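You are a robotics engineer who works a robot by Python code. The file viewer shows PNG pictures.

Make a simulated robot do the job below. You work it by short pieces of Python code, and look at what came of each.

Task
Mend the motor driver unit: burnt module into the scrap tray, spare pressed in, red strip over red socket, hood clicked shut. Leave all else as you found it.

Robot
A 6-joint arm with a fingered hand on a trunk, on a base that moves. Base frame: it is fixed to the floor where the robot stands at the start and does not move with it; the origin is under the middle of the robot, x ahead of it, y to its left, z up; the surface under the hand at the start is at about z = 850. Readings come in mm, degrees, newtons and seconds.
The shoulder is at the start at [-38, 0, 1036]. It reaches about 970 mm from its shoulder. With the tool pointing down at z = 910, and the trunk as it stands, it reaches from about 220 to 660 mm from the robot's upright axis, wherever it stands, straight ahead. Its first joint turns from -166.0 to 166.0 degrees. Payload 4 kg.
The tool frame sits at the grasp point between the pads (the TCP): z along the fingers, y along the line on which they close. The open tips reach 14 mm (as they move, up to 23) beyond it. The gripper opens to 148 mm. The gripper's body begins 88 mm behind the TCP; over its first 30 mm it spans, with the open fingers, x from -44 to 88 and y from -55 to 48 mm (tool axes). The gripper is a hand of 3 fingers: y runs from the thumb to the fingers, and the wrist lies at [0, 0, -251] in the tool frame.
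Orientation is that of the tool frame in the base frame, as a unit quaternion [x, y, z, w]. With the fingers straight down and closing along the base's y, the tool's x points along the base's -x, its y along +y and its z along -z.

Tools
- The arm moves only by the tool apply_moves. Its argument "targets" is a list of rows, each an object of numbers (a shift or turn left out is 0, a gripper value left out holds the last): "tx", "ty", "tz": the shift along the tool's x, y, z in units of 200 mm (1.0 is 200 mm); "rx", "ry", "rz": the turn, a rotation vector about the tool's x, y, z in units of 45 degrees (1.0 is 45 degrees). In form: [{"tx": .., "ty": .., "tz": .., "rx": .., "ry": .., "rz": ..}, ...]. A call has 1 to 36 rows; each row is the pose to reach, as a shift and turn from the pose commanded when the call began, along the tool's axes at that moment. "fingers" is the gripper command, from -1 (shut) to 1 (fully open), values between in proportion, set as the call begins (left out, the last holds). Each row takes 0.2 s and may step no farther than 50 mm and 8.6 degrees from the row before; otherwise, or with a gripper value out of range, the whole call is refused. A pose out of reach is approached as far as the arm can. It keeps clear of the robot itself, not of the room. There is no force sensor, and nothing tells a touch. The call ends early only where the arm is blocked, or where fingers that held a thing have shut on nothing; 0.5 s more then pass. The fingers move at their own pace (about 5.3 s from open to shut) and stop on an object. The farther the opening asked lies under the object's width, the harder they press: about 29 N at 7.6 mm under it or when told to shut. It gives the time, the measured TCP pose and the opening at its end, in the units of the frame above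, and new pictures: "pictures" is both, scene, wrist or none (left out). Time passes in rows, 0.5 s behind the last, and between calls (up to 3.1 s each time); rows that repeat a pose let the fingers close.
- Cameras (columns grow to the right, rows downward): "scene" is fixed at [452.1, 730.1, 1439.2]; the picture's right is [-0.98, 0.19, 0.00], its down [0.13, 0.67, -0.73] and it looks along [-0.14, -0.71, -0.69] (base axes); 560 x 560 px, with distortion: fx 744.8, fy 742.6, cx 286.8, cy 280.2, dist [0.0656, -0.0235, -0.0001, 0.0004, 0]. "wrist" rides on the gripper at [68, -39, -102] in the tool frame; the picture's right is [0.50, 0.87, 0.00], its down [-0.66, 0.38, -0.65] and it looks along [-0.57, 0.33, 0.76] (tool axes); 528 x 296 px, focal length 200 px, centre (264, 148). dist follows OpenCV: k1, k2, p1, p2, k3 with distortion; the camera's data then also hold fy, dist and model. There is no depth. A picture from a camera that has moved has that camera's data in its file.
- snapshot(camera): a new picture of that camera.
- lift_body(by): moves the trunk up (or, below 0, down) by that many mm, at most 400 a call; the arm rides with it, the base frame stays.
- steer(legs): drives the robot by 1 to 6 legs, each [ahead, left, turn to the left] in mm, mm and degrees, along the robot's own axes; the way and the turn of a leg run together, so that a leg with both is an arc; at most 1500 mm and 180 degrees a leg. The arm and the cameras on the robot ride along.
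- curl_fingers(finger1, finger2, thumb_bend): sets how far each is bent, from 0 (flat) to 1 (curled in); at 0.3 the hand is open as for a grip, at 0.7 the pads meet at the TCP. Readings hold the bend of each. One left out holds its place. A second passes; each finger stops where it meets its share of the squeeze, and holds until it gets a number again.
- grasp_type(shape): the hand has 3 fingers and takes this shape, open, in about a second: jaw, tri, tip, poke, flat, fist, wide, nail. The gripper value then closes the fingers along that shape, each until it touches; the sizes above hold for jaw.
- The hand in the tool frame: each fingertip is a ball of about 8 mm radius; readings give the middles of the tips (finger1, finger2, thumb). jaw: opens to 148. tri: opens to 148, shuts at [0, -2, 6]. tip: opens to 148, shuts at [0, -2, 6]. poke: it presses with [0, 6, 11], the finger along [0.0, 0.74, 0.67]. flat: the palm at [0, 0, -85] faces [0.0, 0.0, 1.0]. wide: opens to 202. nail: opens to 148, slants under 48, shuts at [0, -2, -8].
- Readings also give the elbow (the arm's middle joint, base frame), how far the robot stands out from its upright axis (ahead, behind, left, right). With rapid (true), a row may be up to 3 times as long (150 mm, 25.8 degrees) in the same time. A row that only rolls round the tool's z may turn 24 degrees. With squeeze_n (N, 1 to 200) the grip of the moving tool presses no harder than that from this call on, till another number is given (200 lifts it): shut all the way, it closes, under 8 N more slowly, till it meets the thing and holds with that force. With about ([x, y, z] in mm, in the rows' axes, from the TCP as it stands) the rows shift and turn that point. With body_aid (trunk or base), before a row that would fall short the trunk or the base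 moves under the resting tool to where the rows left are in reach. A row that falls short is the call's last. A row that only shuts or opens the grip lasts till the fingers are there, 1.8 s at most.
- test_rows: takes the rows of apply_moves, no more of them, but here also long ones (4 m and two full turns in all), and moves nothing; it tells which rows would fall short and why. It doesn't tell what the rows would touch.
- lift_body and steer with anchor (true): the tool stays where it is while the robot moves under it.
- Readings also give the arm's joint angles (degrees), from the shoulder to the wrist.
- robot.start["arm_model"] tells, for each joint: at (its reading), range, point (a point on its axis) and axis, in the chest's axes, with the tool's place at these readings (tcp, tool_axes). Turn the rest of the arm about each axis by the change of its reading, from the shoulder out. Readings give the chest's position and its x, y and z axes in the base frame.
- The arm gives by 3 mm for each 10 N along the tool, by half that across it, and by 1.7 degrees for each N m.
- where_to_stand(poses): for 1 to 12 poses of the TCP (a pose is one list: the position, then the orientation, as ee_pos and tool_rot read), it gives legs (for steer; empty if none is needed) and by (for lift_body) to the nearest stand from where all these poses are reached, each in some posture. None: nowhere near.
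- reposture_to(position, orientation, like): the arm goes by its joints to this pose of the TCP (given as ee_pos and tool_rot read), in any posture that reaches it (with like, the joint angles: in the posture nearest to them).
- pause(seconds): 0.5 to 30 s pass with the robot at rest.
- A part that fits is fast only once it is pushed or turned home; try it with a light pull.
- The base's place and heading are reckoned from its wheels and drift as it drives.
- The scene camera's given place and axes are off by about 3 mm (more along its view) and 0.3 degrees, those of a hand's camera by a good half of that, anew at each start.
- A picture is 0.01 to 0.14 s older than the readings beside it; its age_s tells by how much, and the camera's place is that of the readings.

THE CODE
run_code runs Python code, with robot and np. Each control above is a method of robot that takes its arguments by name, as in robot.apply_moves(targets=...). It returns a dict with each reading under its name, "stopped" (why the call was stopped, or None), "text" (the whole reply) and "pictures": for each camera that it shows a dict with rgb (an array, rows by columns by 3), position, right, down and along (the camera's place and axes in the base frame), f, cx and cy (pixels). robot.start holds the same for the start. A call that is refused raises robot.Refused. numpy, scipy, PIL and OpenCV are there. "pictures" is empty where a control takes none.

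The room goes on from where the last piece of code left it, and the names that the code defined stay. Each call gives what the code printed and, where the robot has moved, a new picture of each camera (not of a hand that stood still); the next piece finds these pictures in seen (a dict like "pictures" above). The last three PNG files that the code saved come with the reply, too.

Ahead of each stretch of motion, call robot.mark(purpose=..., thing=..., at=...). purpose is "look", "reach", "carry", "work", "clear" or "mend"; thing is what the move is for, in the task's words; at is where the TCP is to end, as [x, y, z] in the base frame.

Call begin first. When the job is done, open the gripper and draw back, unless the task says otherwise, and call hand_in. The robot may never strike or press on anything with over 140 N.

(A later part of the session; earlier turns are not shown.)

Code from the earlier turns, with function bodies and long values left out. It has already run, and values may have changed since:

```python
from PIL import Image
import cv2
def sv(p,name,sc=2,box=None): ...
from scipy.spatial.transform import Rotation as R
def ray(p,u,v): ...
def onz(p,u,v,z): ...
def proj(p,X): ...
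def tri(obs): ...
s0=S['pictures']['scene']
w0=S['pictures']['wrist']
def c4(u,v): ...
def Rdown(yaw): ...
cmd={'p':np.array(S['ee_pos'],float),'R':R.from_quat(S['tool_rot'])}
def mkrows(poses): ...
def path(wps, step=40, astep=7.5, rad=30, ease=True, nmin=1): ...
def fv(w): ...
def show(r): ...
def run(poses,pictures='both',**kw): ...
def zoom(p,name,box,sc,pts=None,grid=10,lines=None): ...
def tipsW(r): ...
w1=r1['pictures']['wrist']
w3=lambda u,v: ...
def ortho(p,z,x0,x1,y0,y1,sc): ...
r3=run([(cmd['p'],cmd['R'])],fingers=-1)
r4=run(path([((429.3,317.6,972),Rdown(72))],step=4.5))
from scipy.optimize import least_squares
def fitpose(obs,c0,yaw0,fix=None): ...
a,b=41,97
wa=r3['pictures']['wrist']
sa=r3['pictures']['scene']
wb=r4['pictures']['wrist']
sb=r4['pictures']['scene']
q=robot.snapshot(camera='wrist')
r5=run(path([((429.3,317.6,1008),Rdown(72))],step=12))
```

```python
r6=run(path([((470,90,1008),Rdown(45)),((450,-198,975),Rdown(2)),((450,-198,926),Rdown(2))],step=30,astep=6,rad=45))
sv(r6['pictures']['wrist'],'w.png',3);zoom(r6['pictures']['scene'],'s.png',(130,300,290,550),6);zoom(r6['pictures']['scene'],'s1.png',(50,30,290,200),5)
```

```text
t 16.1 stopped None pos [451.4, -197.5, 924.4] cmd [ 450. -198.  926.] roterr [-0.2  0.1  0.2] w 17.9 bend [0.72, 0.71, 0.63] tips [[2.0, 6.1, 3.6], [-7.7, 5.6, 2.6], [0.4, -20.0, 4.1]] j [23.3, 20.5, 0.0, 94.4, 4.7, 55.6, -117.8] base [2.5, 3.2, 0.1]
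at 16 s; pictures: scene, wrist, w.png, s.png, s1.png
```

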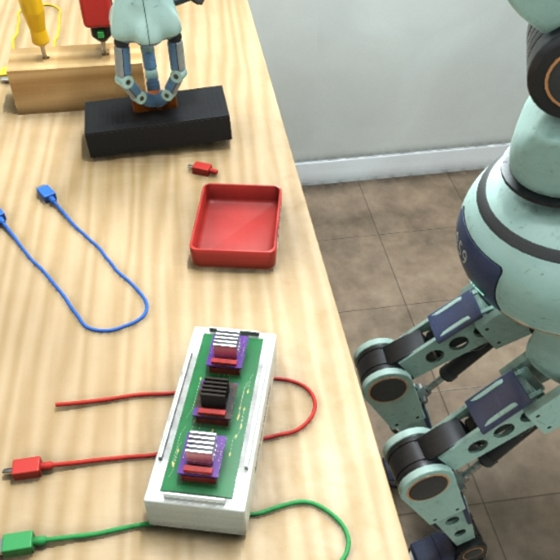

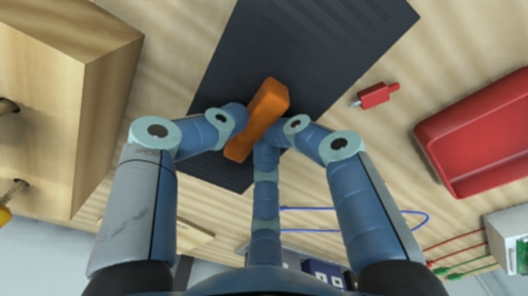

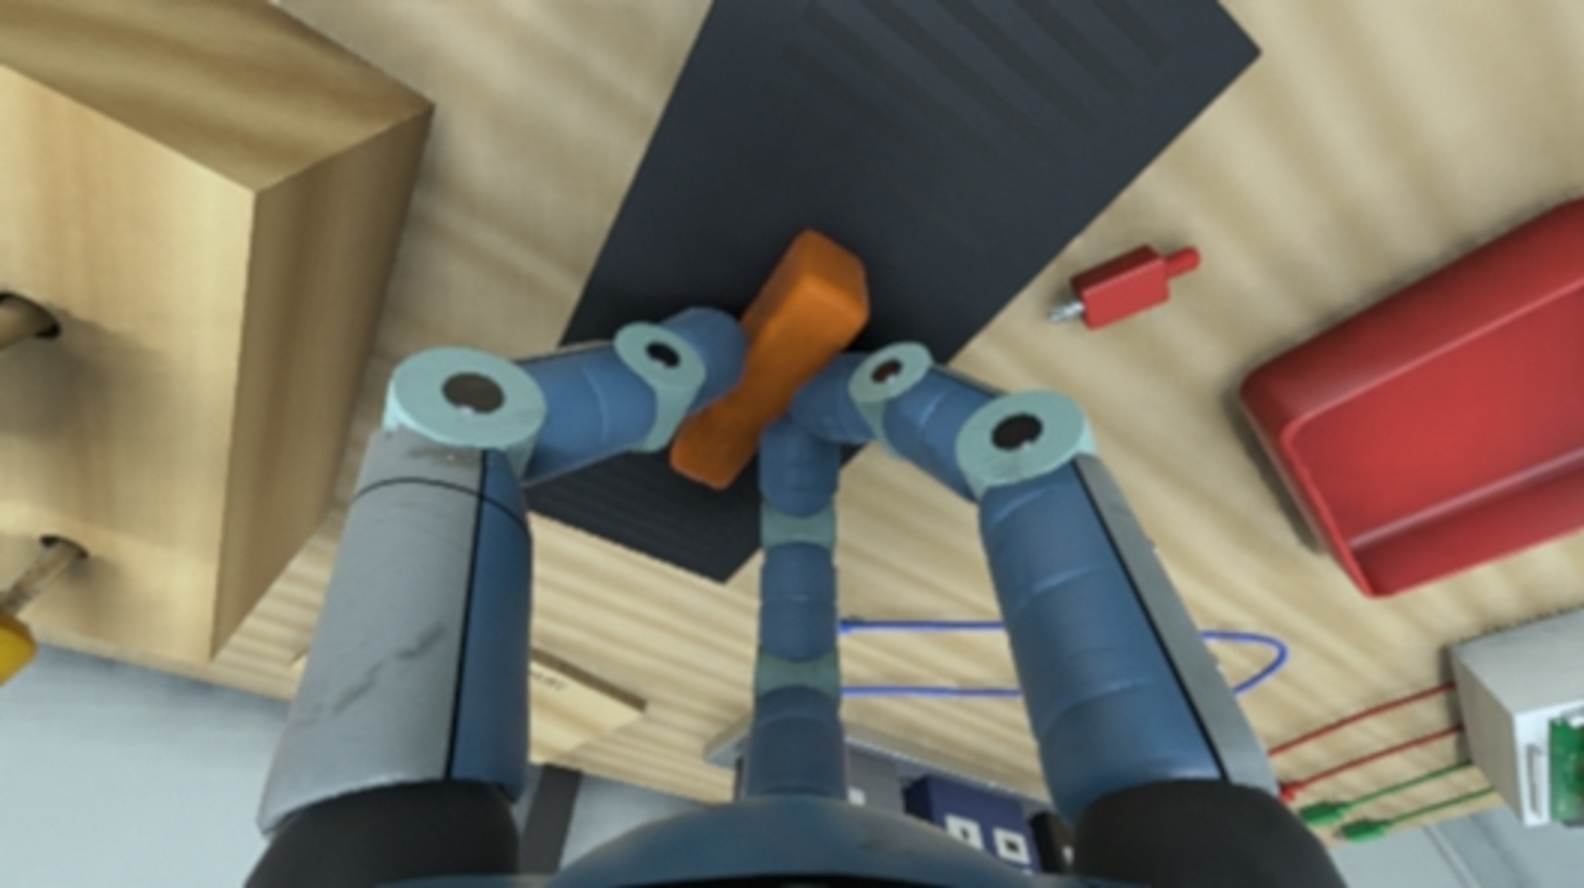

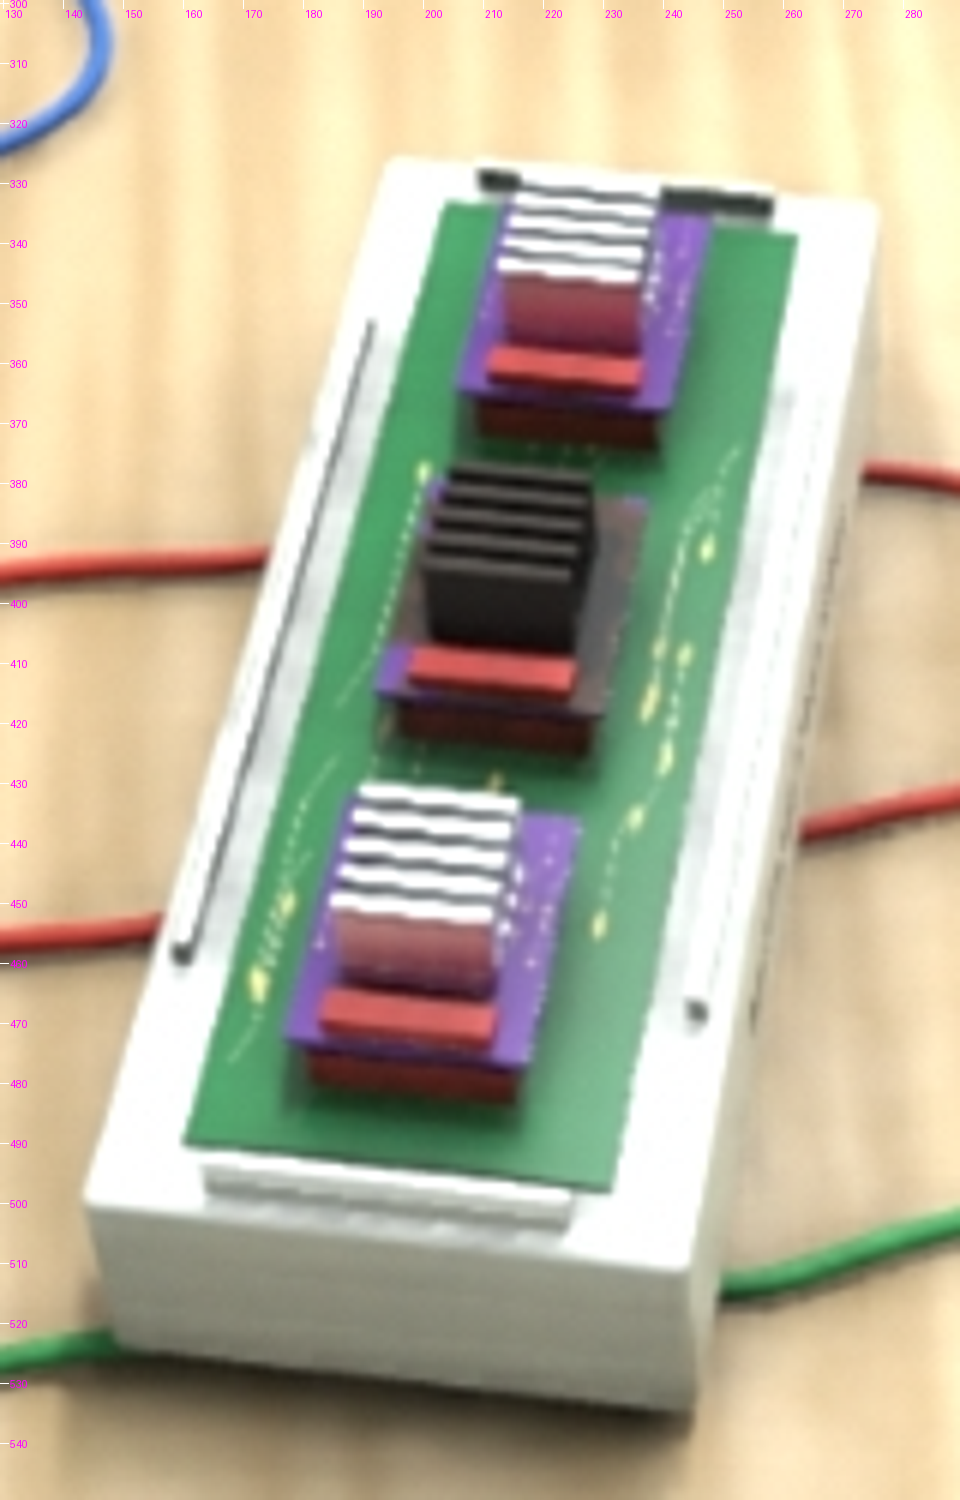

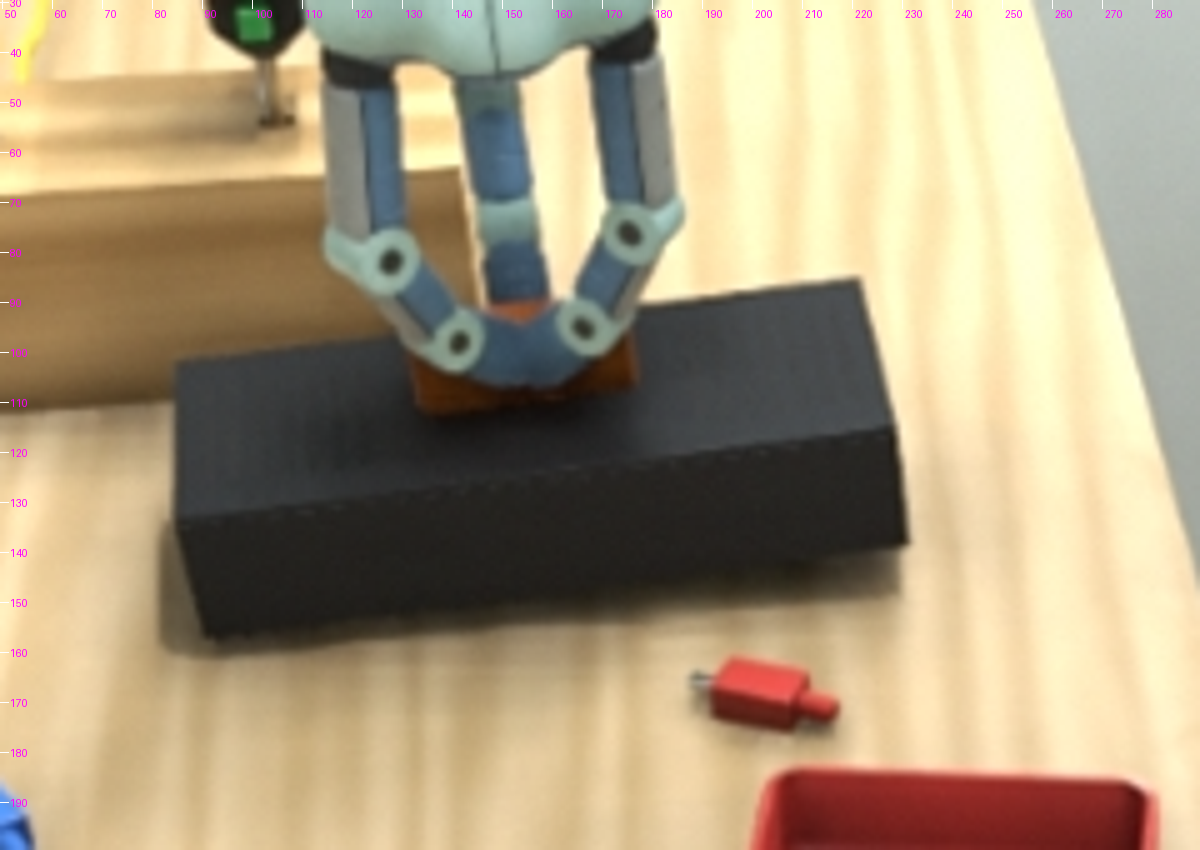

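```python
w6=r6['pictures']['wrist'];s6=r6['pictures']['scene']
def Z(box,sc): return lambda u,v:(box[0]+(u+.5)/sc-.5,box[1]+(v+.5)/sc-.5)
z5=Z((50,30),5)
print(fitpose([(s6,(a,b,0),z5(174,363)),(s6,(-a,b,0),z5(176,522)),(s6,(-a,-b,0),z5(894,426)),(s6,(a,-b,0),z5(860,277)),(w6,(-a,-b,0),w3(1261,51)),(w6,(-a,b,0),w3(725,583)),(s6,(-a,-b,-40),z5(909,545)),(s6,(-a,b,-40),z5(205,638))],(450,-200,900),-88))
print('block corner',tri([(w6,*w3(434,104)),(w0,*w3(176,35))]),tri([(w6,*w3(434,104)),(s0,148,104.5)]))
print('unit corner',tri([(w6,*w3(1450,648)),(w1,*w3(744,200))]))
print('pad corner',tri([(w6,*w3(648,710)),(w0,*w3(494,568))]))
zoom(w6,'w.png',(80,190,260,290),8)
```

```text
(array([ 454.3, -206.9,  902.3,   -2.8,   -0.9,   -2.5]), np.float64(1.73296927260688))
block corner (array([ 468.2, -303.6,  843.6]), [0.2, 0.2]) (array([ 464.3, -299.8,  855.9]), [1.4, 1.4])
unit corner (array([445.6, 212.6, 852.5]), [1.2, 1.2])
pad corner (array([ 734.8, -124.1,  854.7]), [1.2, 1.2])
at 16 s; pictures: w.png
```

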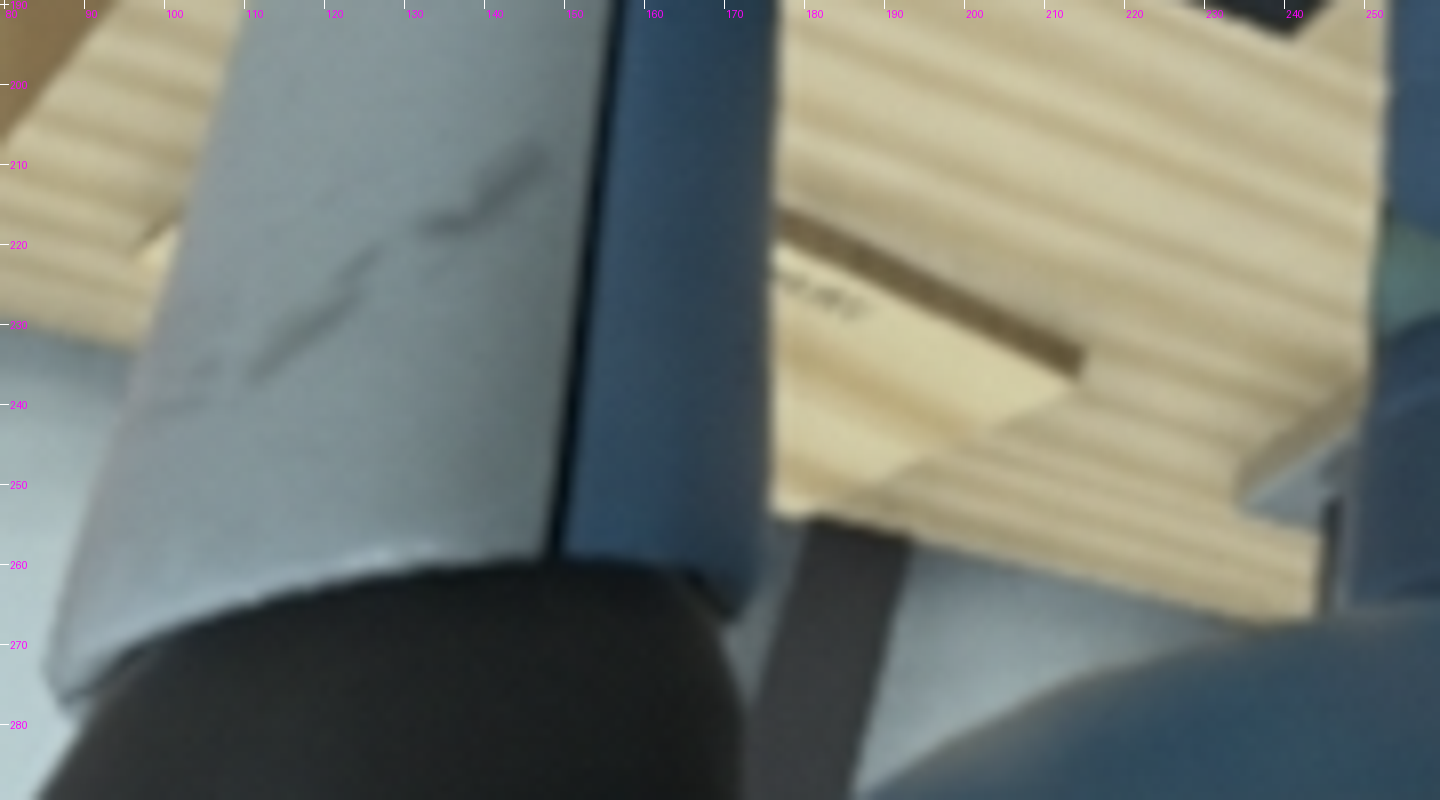

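```python
r7=run(path([((450,-198,913),Rdown(2))],step=5))
sv(r7['pictures']['wrist'],'w.png',3);zoom(r7['pictures']['scene'],'s1.png',(50,30,290,200),5)
```

```text
t 17.2 stopped None pos [449.0, -198.4, 913.2] cmd [ 450. -198.  913.] roterr [-0.3 -0.   0.2] w 17.9 bend [0.72, 0.71, 0.63] tips [[2.0, 6.1, 3.6], [-7.7, 5.6, 2.6], [0.4, -20.0, 4.1]] j [23.3, 21.3, 0.0, 95.1, 4.8, 53.9, -118.0] base [2.5, 3.2, 0.1]
at 17 s; pictures: scene, wrist, w.png, s1.png
```

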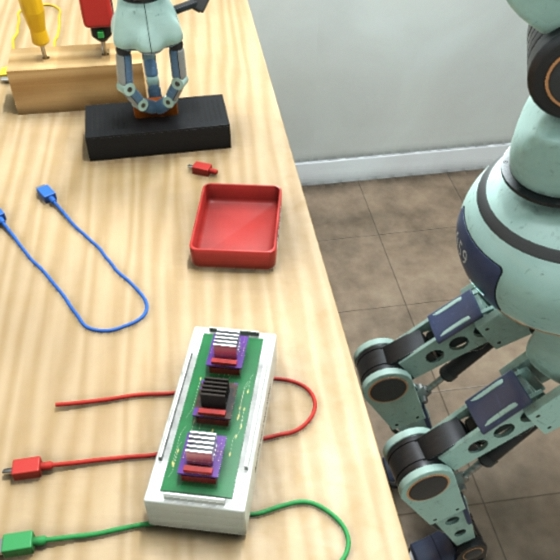

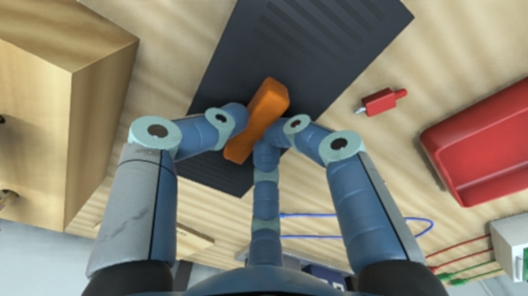

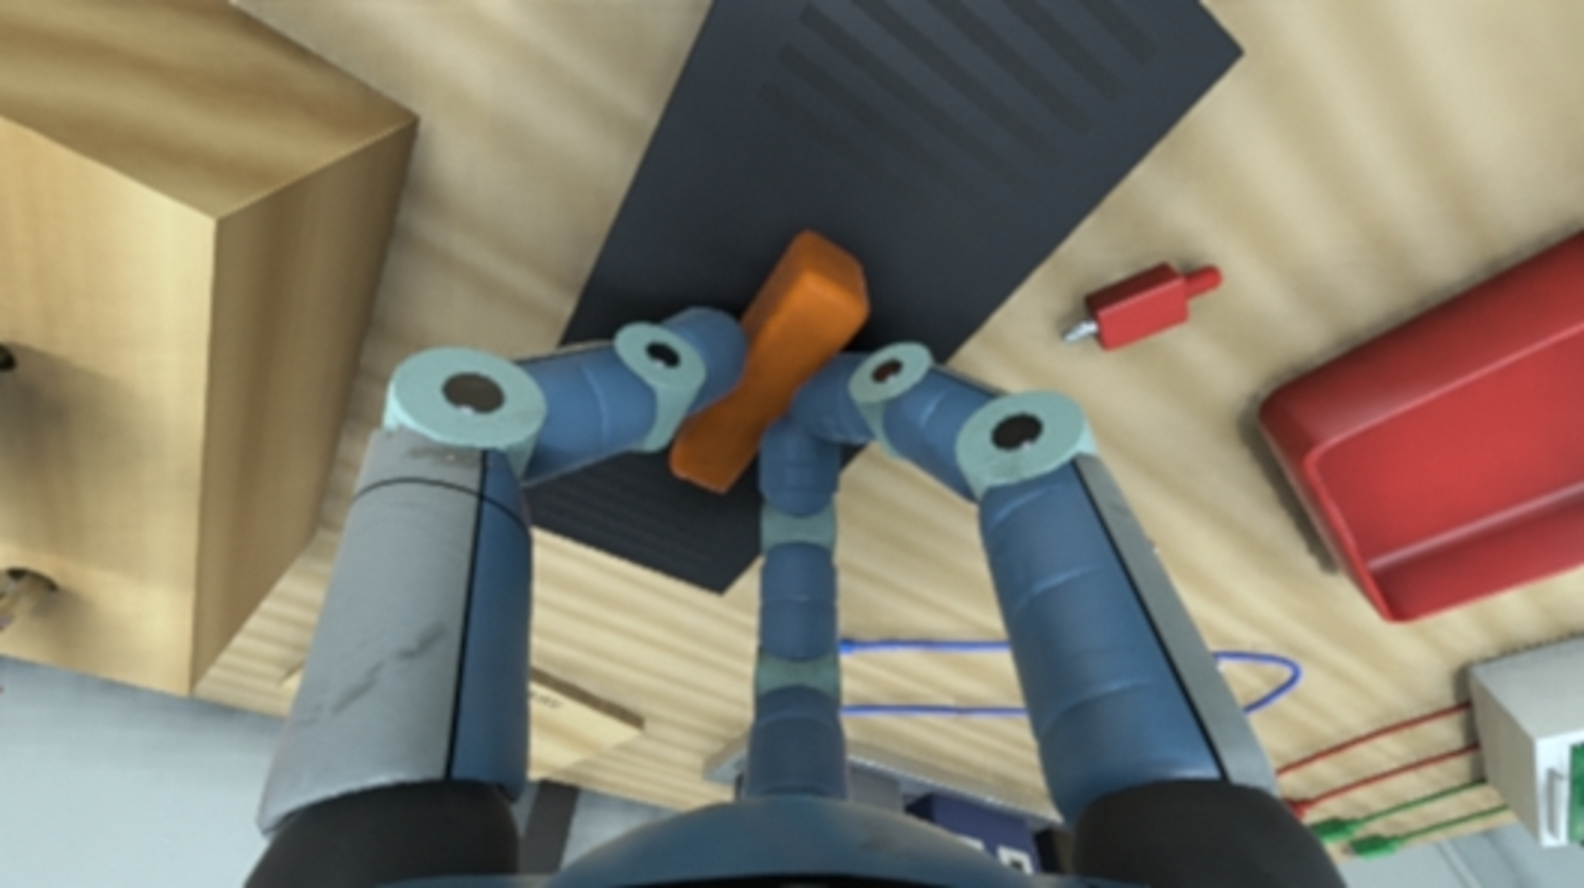

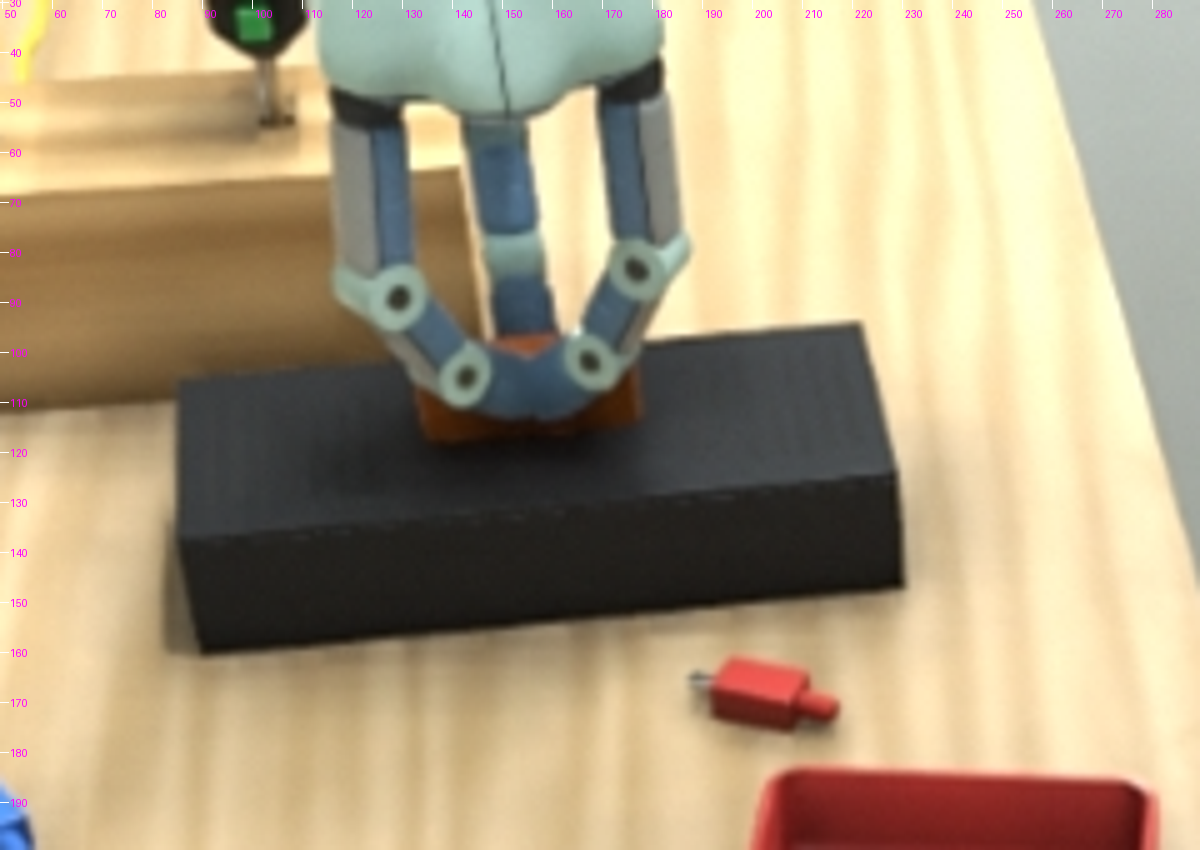

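```python
Rw=R.from_quat(r7['tool_rot']);pw=r7['pictures']['wrist']
CT={k:Rw.inv().apply(pw[k]) for k in('right','down','along')};CT['position']=Rw.inv().apply(pw['position']-np.array(r7['ee_pos']))
def wcam(p,Rr):
    c={k:Rr.apply(CT[k]) for k in('right','down','along')};c['position']=np.array(p)+Rr.apply(CT['position']);c.update(f=200.2,cx=264,cy=148);return c
print(onz(w6,96,222,862),onz(w6,214,237,862),onz(w6,182,254,862))
for p,y in[((450,-198,1000),2),((450,-198,1000),-15),((450,-198,1000),-25),((450,-190,1000),25),((450,-190,1000),35),((450,-120,1020),20),((450,-60,1020),20),((450,-60,1020),10),((450,0,1020),10)]:
    print(p,y,proj(wcam(p,Rdown(y)),[[760,-220,880],[760,-160,880],[760,-280,880]]).ravel())
```

```text
[ 779.5 -308.9  862. ] [ 726.4 -130.3  862. ] [ 827.3 -155.8  862. ]
(450, -198, 1000) 2 [169.4 202.8 199.7 212.  135.7 192.6]
(450, -198, 1000) -15 [215.7 214.8 244.6 218.8 185.4 210.6]
(450, -198, 1000) -25 [241.9 218.2 270.5 219.5 212.8 216.9]
(450, -190, 1000) 25 [ 94.5 167.1 129.9 186.7  51.2 143.1]
(450, -190, 1000) 35 [ 59.5 143.   98.  169.2   9.9 109.2]
(450, -120, 1020) 20 [ 72.3 144.2 111.7 164.8  24.5 119.1]
(450, -60, 1020) 20 [ 24.5 119.1  72.3 144.2 -34.7  88.1]
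(450, -60, 1020) 10 [ 64.4 150.  105.6 166.7  16.1 130.3]
(450, 0, 1020) 10 [ 16.1 130.3  64.4 150.  -41.2 107. ]
at 17 s; pictures: none, as the robot has not moved
```

```python
robot.mark(purpose="clear",thing="hood",at=[455,-198,1010])
r8=run([(cmd['p'],cmd['R'])],fingers=fv(50),pictures='both')
r9=run(path([((450,-198,950),Rdown(2)),((455,-198,1010),Rdown(-14))],step=30),fingers=fv(70))
sv(r9['pictures']['wrist'],'w.png',3);zoom(r9['pictures']['wrist'],'w1.png',(150,160,290,260),8)
```

```text
t 18.5 stopped None pos [450.8, -197.8, 912.0] cmd [ 450. -198.  913.] roterr [-0.2  0.1  0.2] w 49.7 bend [0.57, 0.57, 0.57] tips [[28.6, 16.9, 6.7], [-27.4, 16.5, 6.3], [0.3, -32.8, 6.4]] j [23.3, 21.4, 0.0, 95.1, 4.8, 53.9, -117.9] base [2.5, 3.2, 0.1]
t 20.1 stopped None pos [455.9, -198.6, 1009.2] cmd [ 455. -198. 1010.] roterr [ 0.  0. -0.] w 70.0 bend [0.51, 0.51, 0.51] tips [[37.6, 22.2, 5.6], [-37.4, 21.2, 7.1], [0.0, -43.4, 5.9]] j [24.1, 16.1, 0.0, 86.5, 4.6, 67.8, -101.4] base [2.5, 3.2, 0.1]
at 20 s; pictures: scene, wrist, w.png, w1.png
```

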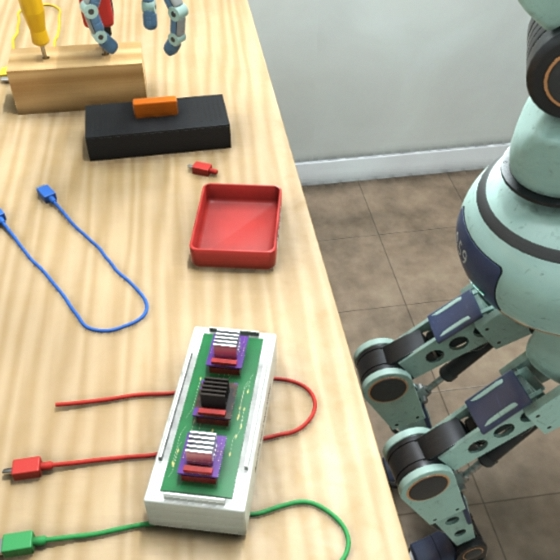

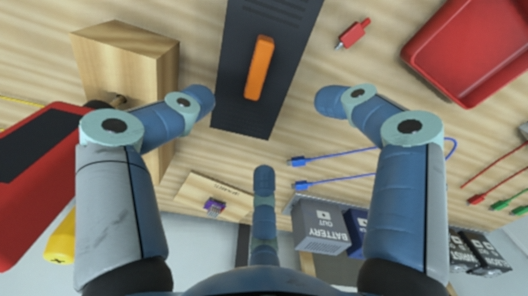

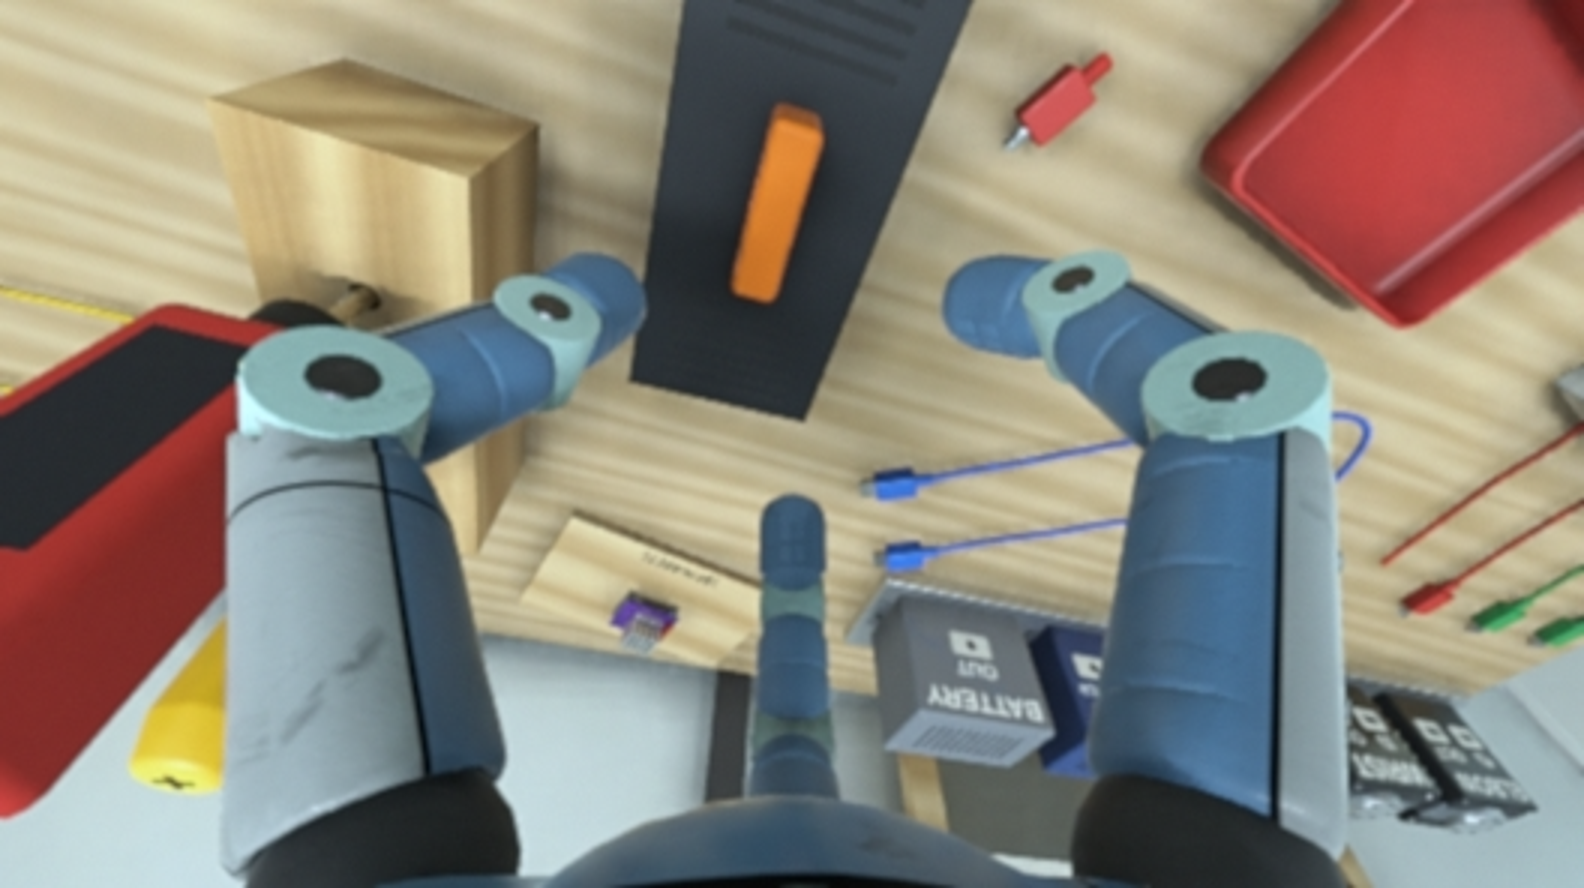

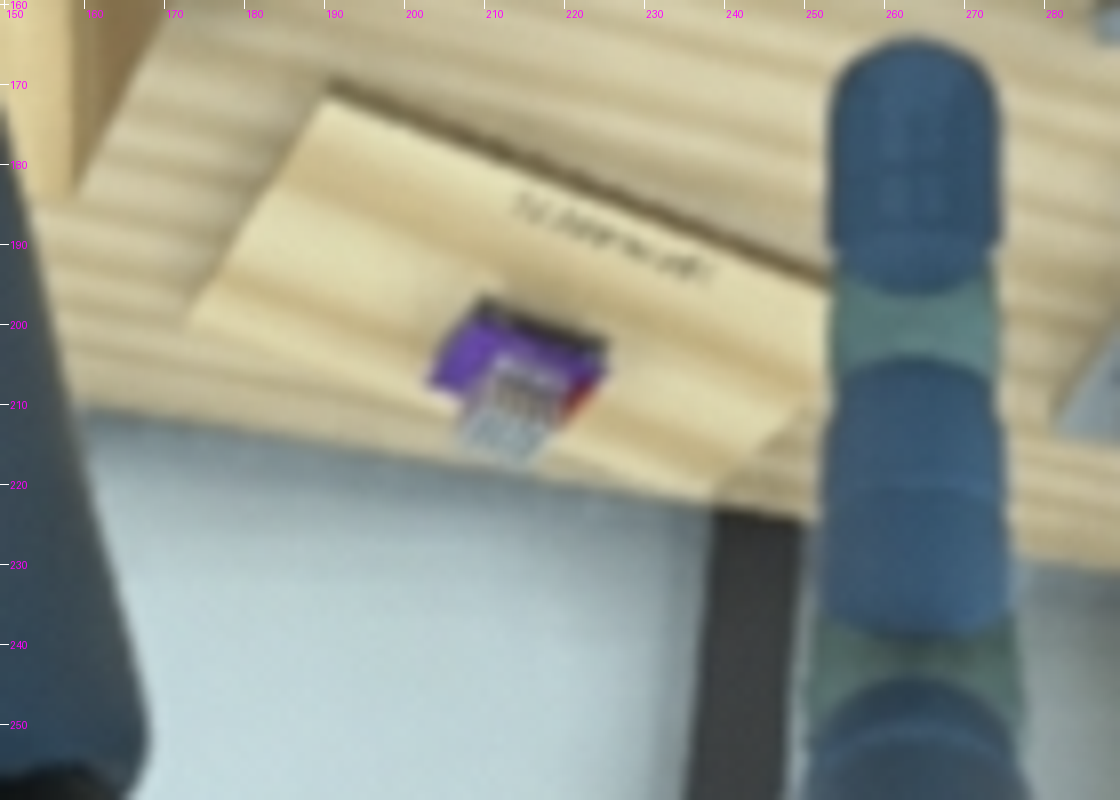

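```python
w9=r9['pictures']['wrist'];s9=r9['pictures']['scene']
print('pad',tri([(w9,189.5,171.5),(w6,96,222)]),[onz(w9,*q,862) for q in[(189.5,171.5),(173,199),(252,196),(239,220)]])
for z in (868,874):print('spare pcb',[onz(w9,*q,z) for q in[(208,199.5),(202.5,207.5),(225.5,206)]])
print('screwdrivers',tri([(w9,122,99),(s9,104.5,53.5)]),tri([(w6,21,183),(s9,45,57.5)]))
print(r9['text'])
for y in(-74,16,106):
    q=robot.where_to_stand(poses=[[790,-225,890,*Rdown(y).as_quat()],[790,-225,950,*Rdown(y).as_quat()]]);print(y,q['text'])
q=robot.where_to_stand(poses=[[790,-225,890,*Rdown(-74).as_quat()],[790,-225,950,*Rdown(-74).as_quat()],[435,315,920,*Rdown(-108).as_quat()]]);print(q['text'])
print(robot.test_rows(targets=mkrows([((790,-225,890),Rdown(-74))]))['text'])
zoom(s9,'s.png',(170,320,260,490),9)
```

```text
pad (array([ 573.7, -264.6,  948.6]), [8.1, 8.1]) [array([ 679.2, -276.3,  862. ]), array([ 776.6, -306.3,  862. ]), array([ 720.3, -148.9,  862. ]), array([ 821.9, -156. ,  862. ])]
spare pcb [array([ 748.9, -234.8,  868. ]), array([ 781.9, -243.4,  868. ]), array([ 762.5, -196.5,  868. ])]
spare pcb [array([ 739.7, -234.5,  874. ]), array([ 772. , -242.8,  874. ]), array([ 753. , -197.1,  874. ])]
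screwdrivers (array([ 515.4, -334.6,  923.8]), [3.0, 3.0]) (array([ 602.2, -341.3,  922.2]), [1.5, 1.5])
time: 20.1
ee_pos: [455.9, -198.6, 1009.2]
tool_rot: [0.122, 0.992, 0.0, 0.0]
gripper_width: 70.0
shape: jaw
bend: [0.51, 0.51, 0.51]
fingertips: [[37.6, 22.2, 5.6], [-37.4, 21.2, 7.1], [0.0, -43.4, 5.9]]
joint angles: [24.1, 16.1, 0.0, 86.5, 4.6, 67.8, -101.4]
elbow: [151.9, -56.2, 1355.1]
joints allow a turn about the tool's z of: [270.0, -70.0]
trunk travel left (down, up): [-187.0, 130.0]
robot x, y, heading: [2.5, 3.2, 0.1]
stands out: [531.0, 311.0, 341.0, 276.0]
chest position: [-67.3, 0.7, 1042.1]
chest axes: [[0.983, 0.0, -0.1836], [0.0, 1.0, 0.0], [0.1836, 0.0, 0.983]]
-74 legs: [[150.0, -150.0, 0.0]]
by: 100.0
16 legs: [[150.0, -150.0, 0.0]]
by: 100.0
106 legs: [[150.0, -150.0, 0.0]]
by: 100.0
legs: [[150.0, -150.0, 0.0]]
by: 100.0
would fall short: row 1 (row 1: the arm is stretched; short by 164.0 mm and 27.0 degrees; no clear posture reaches the last pose from here; it does with the base 300.0 mm ahead and 0.0 to the left; with body_aid the robot looks for a place from which the rows are in reach)
fingertips at the last pose, as now bent (base frame): [[801.0, -184.0, 884.0], [820.0, -255.0, 884.0], [749.0, -237.0, 884.0]]
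at 20 s; pictures: scene, wrist, s.png
```

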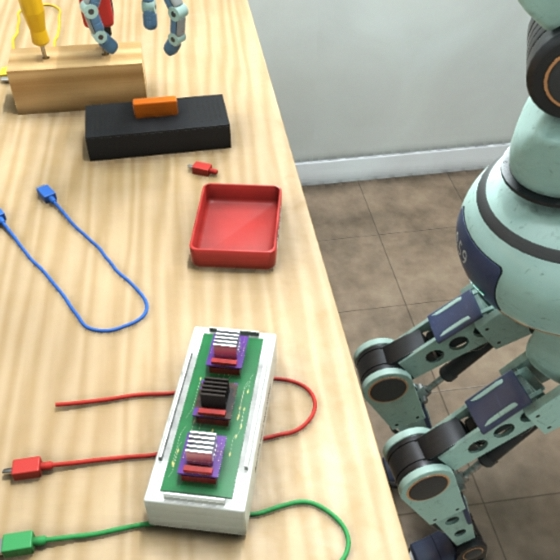

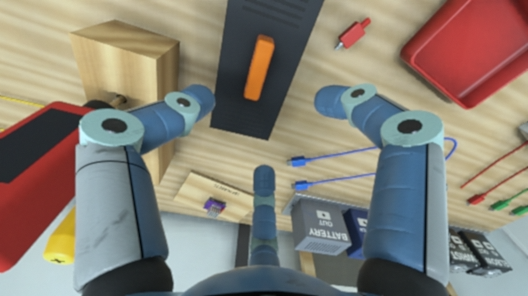

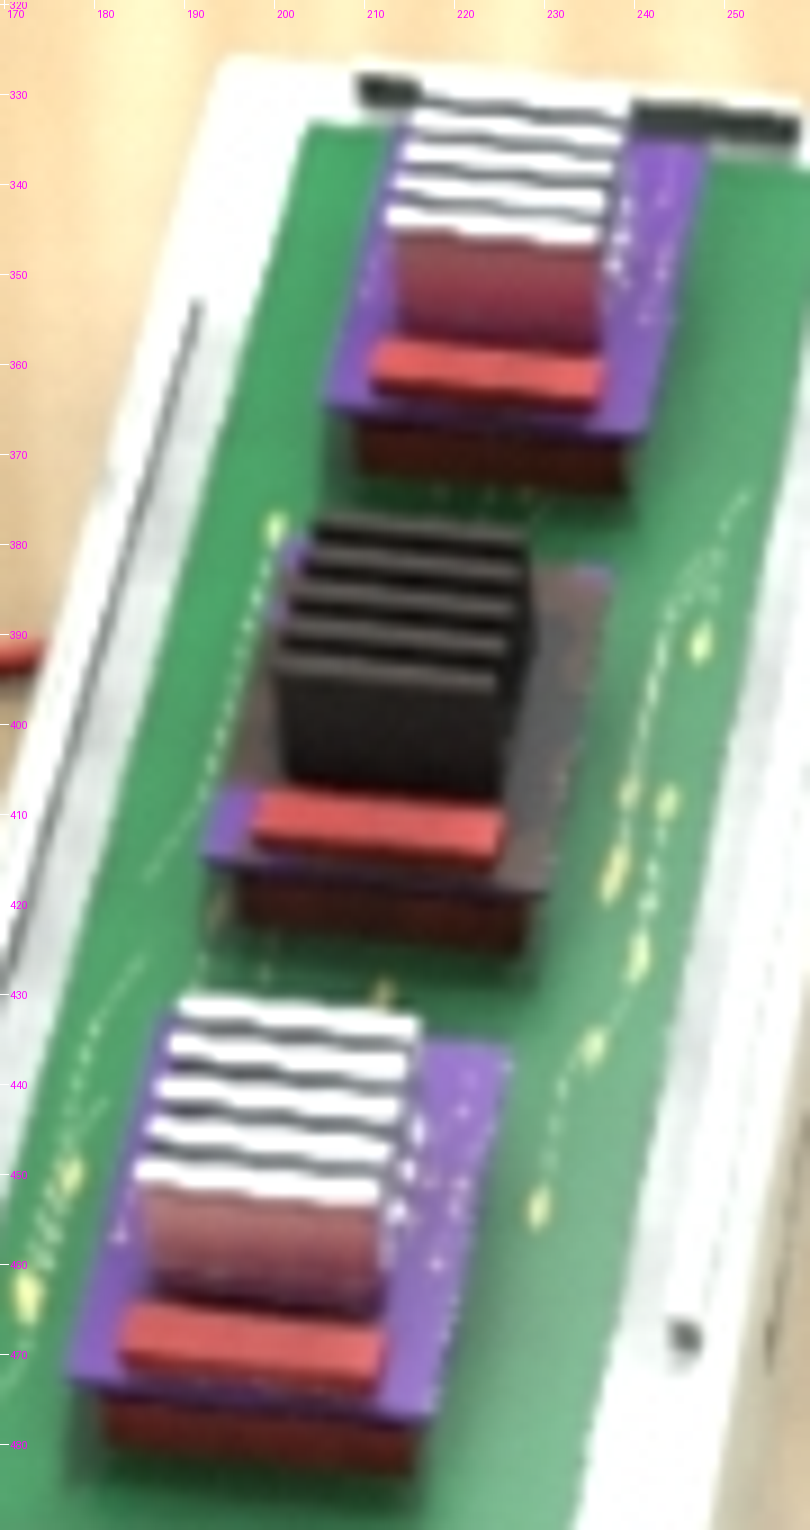

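```python
def ony(p,u,v,y):
    o,d=ray(p,u,v);return o+d*(y-o[1])/d[1]
for q in[(458,235),(459,250),(466,280),(480,305),(463,208),(478,180),(500,158),(513,125),(530,90),(519,35)]: print(q,ony(s0,*q,0),ony(s0,*q,-40))
print('knees',ony(s0,355,365,-130),ony(s0,385,455,130),ony(s0,410,550,130))
for dx,dy in[(100,0),(120,0),(140,0),(160,0),(80,-100),(100,-100),(120,-100),(80,-150),(100,-150),(120,-150),(80,-220),(100,-220)]:
    print(dx,dy,[robot.test_rows(targets=mkrows([((772-dx,-218-dy,z),Rdown(-74))]))['text'].split('\n')[0][:90] for z in(885,925)])
q=robot.where_to_stand(poses=[[772,-218,885,*Rdown(-74).as_quat()],[772,-218,910,*Rdown(-74).as_quat()]]);print(q['text'])
for x in(660,680,700,720,740,760):
    q=robot.where_to_stand(poses=[[x,0,885,*Rdown(-74).as_quat()],[x,0,910,*Rdown(-74).as_quat()]]);print(x,q['text'].replace('\n',' '))
```

```text
(458, 235) [ 70.6   0.  781.8] [ 49.7 -40.  745.8]
(459, 250) [ 64.4   0.  753.5] [ 43.2 -40.  715.9]
(466, 280) [ 43.5   0.  691.9] [ 21.1 -40.  651. ]
(480, 305) [ 11.2   0.  633.9] [-12.9 -40.  589.8]
(463, 208) [ 71.5   0.  828.6] [ 50.6 -40.  795.1]
(478, 180) [ 58.8   0.  872.1] [ 37.3 -40.  841. ]
(500, 158) [ 35.5   0.  902.7] [ 12.7 -40.  873.3]
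(513, 125) [ 28.8  -0.  949.6] [  5.6 -40.  922.7]
(530, 90) [ 18.1   0.  995.4] [ -5.6 -40.  971.1]
(519, 35) [  48.3    0.  1065.8] [  26.2  -40.  1045.3]
knees [ 155.4 -130.   374.7] [184.4 130.  474.2] [108.4 130.  151.8]
100 0 ['would fall short: row 1 (row 1: the arm is stretched; short by 33.0 mm and 8.0 degrees; th', 'would fall short: row 1 (row 1: the arm is stretched; short by 39.0 mm and 10.0 degrees; n']
120 0 ['would fall short: row 1 (row 1: the arm is stretched; short by 8.0 mm and 2.0 degrees; the', 'would fall short: row 1 (row 1: the arm is stretched; short by 15.0 mm and 4.0 degrees; th']
140 0 ['every row is in reach', 'every row is in reach']
160 0 ['every row is in reach', 'every row is in reach']
80 -100 ['would fall short: row 1 (row 1: the arm is stretched; short by 30.0 mm and 6.0 degrees; th', 'would fall short: row 1 (row 1: the arm is stretched; short by 37.0 mm and 8.0 degrees; th']
100 -100 ['every row is in reach', 'would fall short: row 1 (row 1: the arm is stretched; short by 11.0 mm and 3.0 degrees; th']
120 -100 ['every row is in reach', 'every row is in reach']
80 -150 ['would fall short: row 1 (row 1: the arm is stretched; short by 22.0 mm and 4.0 degrees; th', 'would fall short: row 1 (row 1: the arm is stretched; short by 31.0 mm and 6.0 degrees; th']
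100 -150 ['every row is in reach', 'every row is in reach']
120 -150 ['every row is in reach', 'every row is in reach']
80 -220 ['would fall short: row 1 (row 1: the arm is stretched; short by 18.0 mm and 3.0 degrees; th', 'would fall short: row 1 (row 1: the arm is stretched; short by 28.0 mm and 5.0 degrees; th']
100 -220 ['every row is in reach', 'every row is in reach']
legs: [[150.0, -150.0, 0.0]]
by: 100.0
660 legs: [[150.0, 0.0, 0.0]] by: 0.0
680 legs: [[150.0, 0.0, 0.0]] by: 0.0
700 legs: [[150.0, 0.0, 0.0]] by: 100.0
720 legs: [[150.0, 0.0, 0.0]] by: 100.0
740 legs: [[150.0, 0.0, 0.0]] by: 100.0
760 legs: [[150.0, 0.0, 0.0]] by: 100.0
at 20 s; pictures: scene, wrist
```

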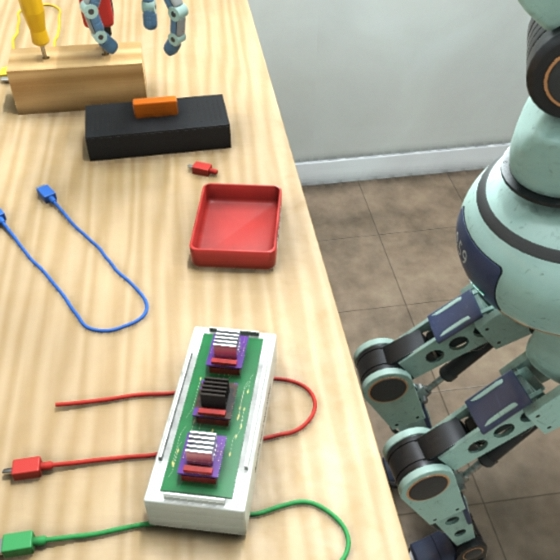

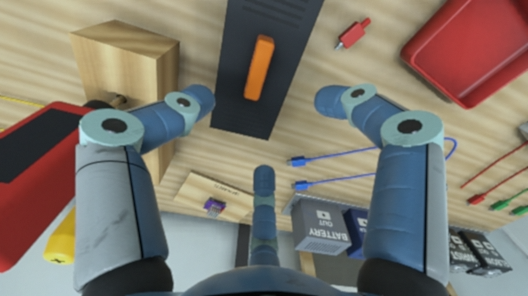

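```python
robot.mark(purpose="reach",thing="burnt module",at=[443,313,922])
r10=run(path([((420,130,1015),Rdown(-62)),((258,390,1005),Rdown(-108))],step=45,astep=8,rad=150),fingers=fv(70))
sv(r10['pictures']['wrist'],'w.png',3)
```

```text
t 23.7 stopped None pos [258.6, 388.3, 1006.9] cmd [ 258.  390. 1005.] roterr [-0.2 -0.1 -0.2] w 70.0 bend [0.51, 0.51, 0.51] tips [[37.6, 22.2, 5.6], [-37.4, 21.2, 7.1], [0.0, -43.4, 5.9]] j [-57.3, 13.8, 0.0, 96.3, -10.1, 64.6, 79.4] base [2.5, 3.2, 0.1]
at 24 s; pictures: scene, wrist, w.png
```

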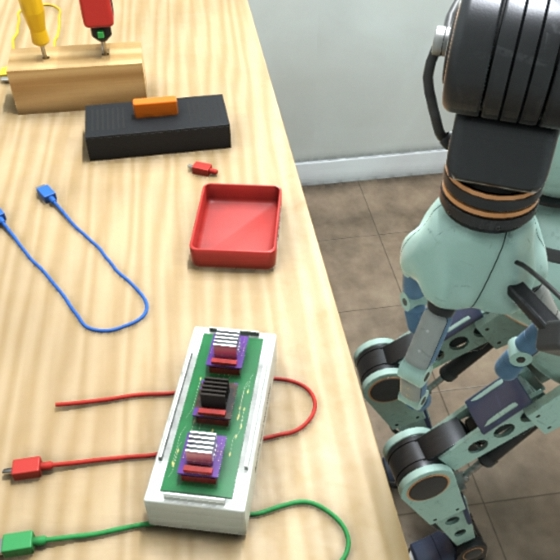

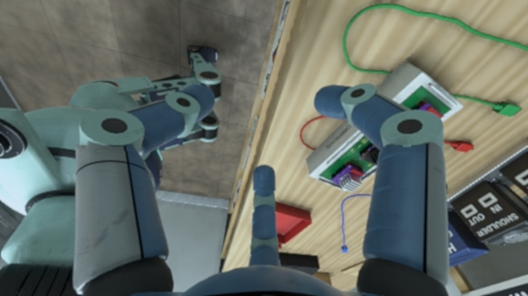

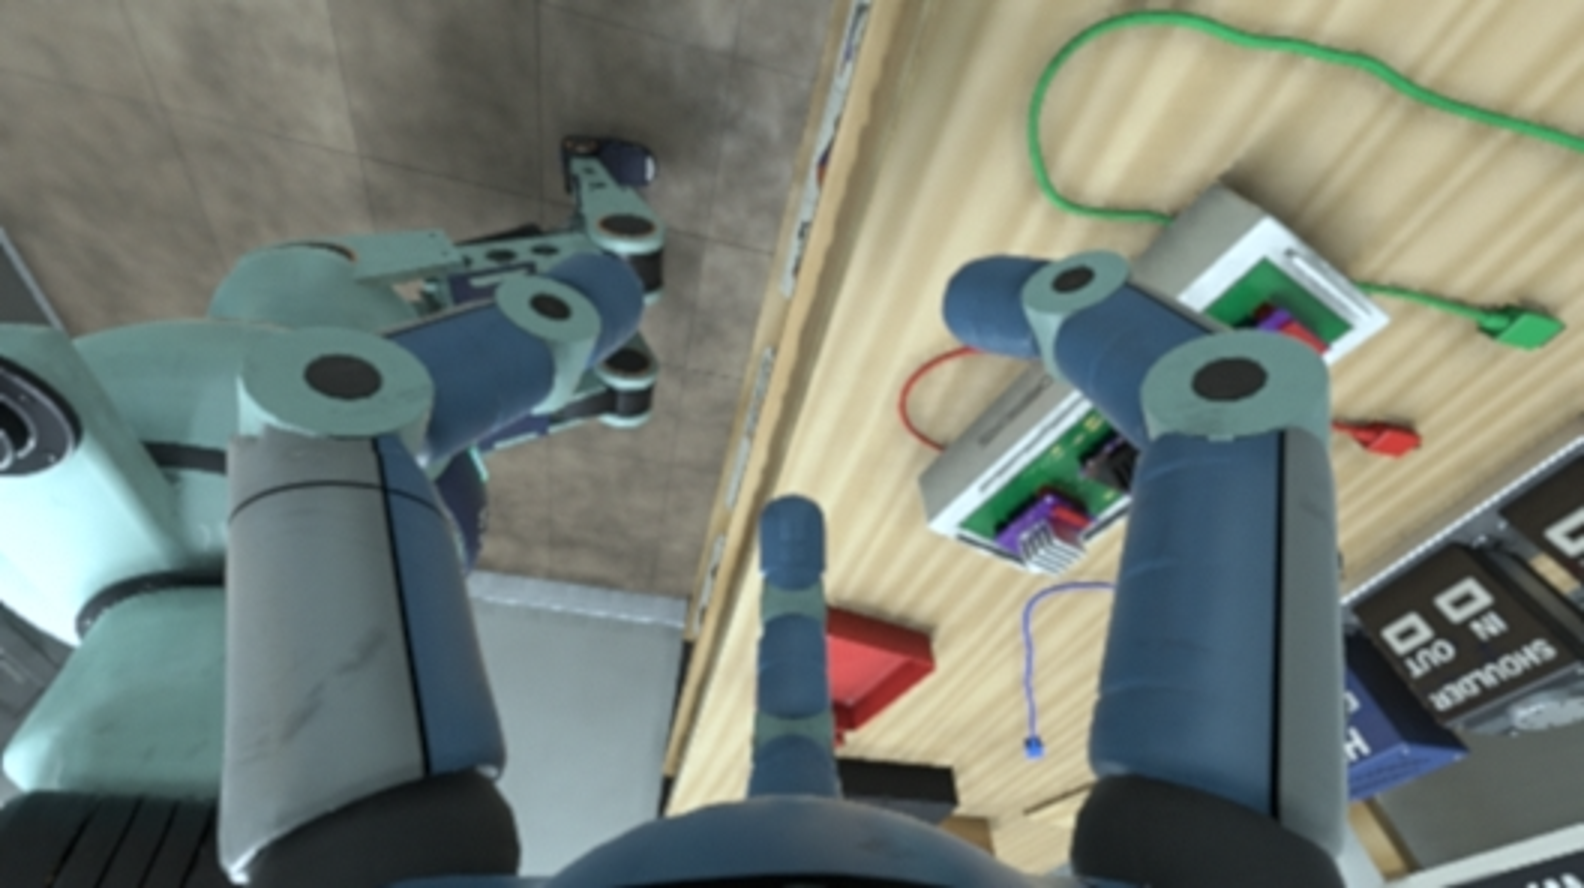

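```python
w10=r10['pictures']['wrist'];s10=r10['pictures']['scene']
print('torso',[ony(w10,*w3(*q),0) for q in[(487,510),(488,470),(478,560)]])
print('knee',tri([(w10,*w3(628,226)),(s10,429,487)]),tri([(w10,*w3(626,361)),(s10,388,389)]))
print('knee front',ony(w10,*w3(664,235),130),ony(w10,*w3(656,368),-80))
def onx(p,u,v,x):
    o,d=ray(p,u,v);return o+d*(x-o[0])/d[0]
for q in[(835,0),(770,270),(735,410),(700,560)]: print('apron low edge',[onz(w10,*w3(*q),z) for z in(750,700,470,0)])
for q in[(885,60),(800,400)]: print('edge',onz(w10,*w3(*q),851))
```

```text
torso [array([ 47.1,   0. , 724.4]), array([ 29.6,   0. , 673.8]), array([ 60.2,  -0. , 780.7])]
knee (array([107.7, 150.6, 390.3]), [4.1, 4.1]) (array([ 98. , -88.7, 333.1]), [5.4, 5.4])
knee front [141.9 130.  340.7] [143.9 -80.  341.3]
apron low edge [array([267.7, 441.7, 750. ]), array([271.4, 438.3, 700. ]), array([288.2, 422.9, 470. ]), array([322.7, 391.3,   0. ])]
apron low edge [array([262. , 300.1, 750. ]), array([264.8, 277. , 700. ]), array([278. , 170.6, 470. ]), array([304.9, -46.7,   0. ])]
apron low edge [array([256.4, 184.8, 750. ]), array([258.4, 145.6, 700. ]), array([268. , -34.8, 470. ]), array([ 287.5, -403.3,    0. ])]
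apron low edge [array([249.6,  -0.7, 750. ]), array([250.7, -65.8, 700. ]), array([ 255.9, -365.3,  470. ]), array([ 266.6, -977.3,    0. ])]
edge [282.6 435.1 851. ]
edge [285.2 277.8 851. ]
at 24 s; pictures: none, as the robot has not moved
```

```python
ys=np.arange(700,-1300,-2.);zs=np.arange(900,-100,-2.)
Zz,Y=np.meshgrid(zs,ys,indexing='ij');X=300+0.04*Y
q=proj(w10,np.stack([X.ravel(),Y.ravel(),Zz.ravel()],1)).reshape(*X.shape,2).astype(np.float32)
Image.fromarray(cv2.remap(w10['rgb'],q[...,0],q[...,1],cv2.INTER_CUBIC)).save('o.png')
zoom(w10,'w.png',(180,0,330,280),6,lines=[[(281+.04*y,y,851) for y in(500,-1000)]])
print('toe',onz(w10,*w3(656,165),30))
print([onz(s0,*q,851) for q in[(250,0),(298,175),(340,335),(412,560)]])
zoom(s10,'s.png',(300,300,520,560),4)
```

```text
toe [ 80.2 112.8  30. ]
[array([ 252.4, -660.2,  851. ]), array([277.7, -85.4, 851. ]), array([293.1, 211.4, 851. ]), array([296.2, 464.4, 851. ])]
at 24 s; pictures: o.png, w.png, s.png
```

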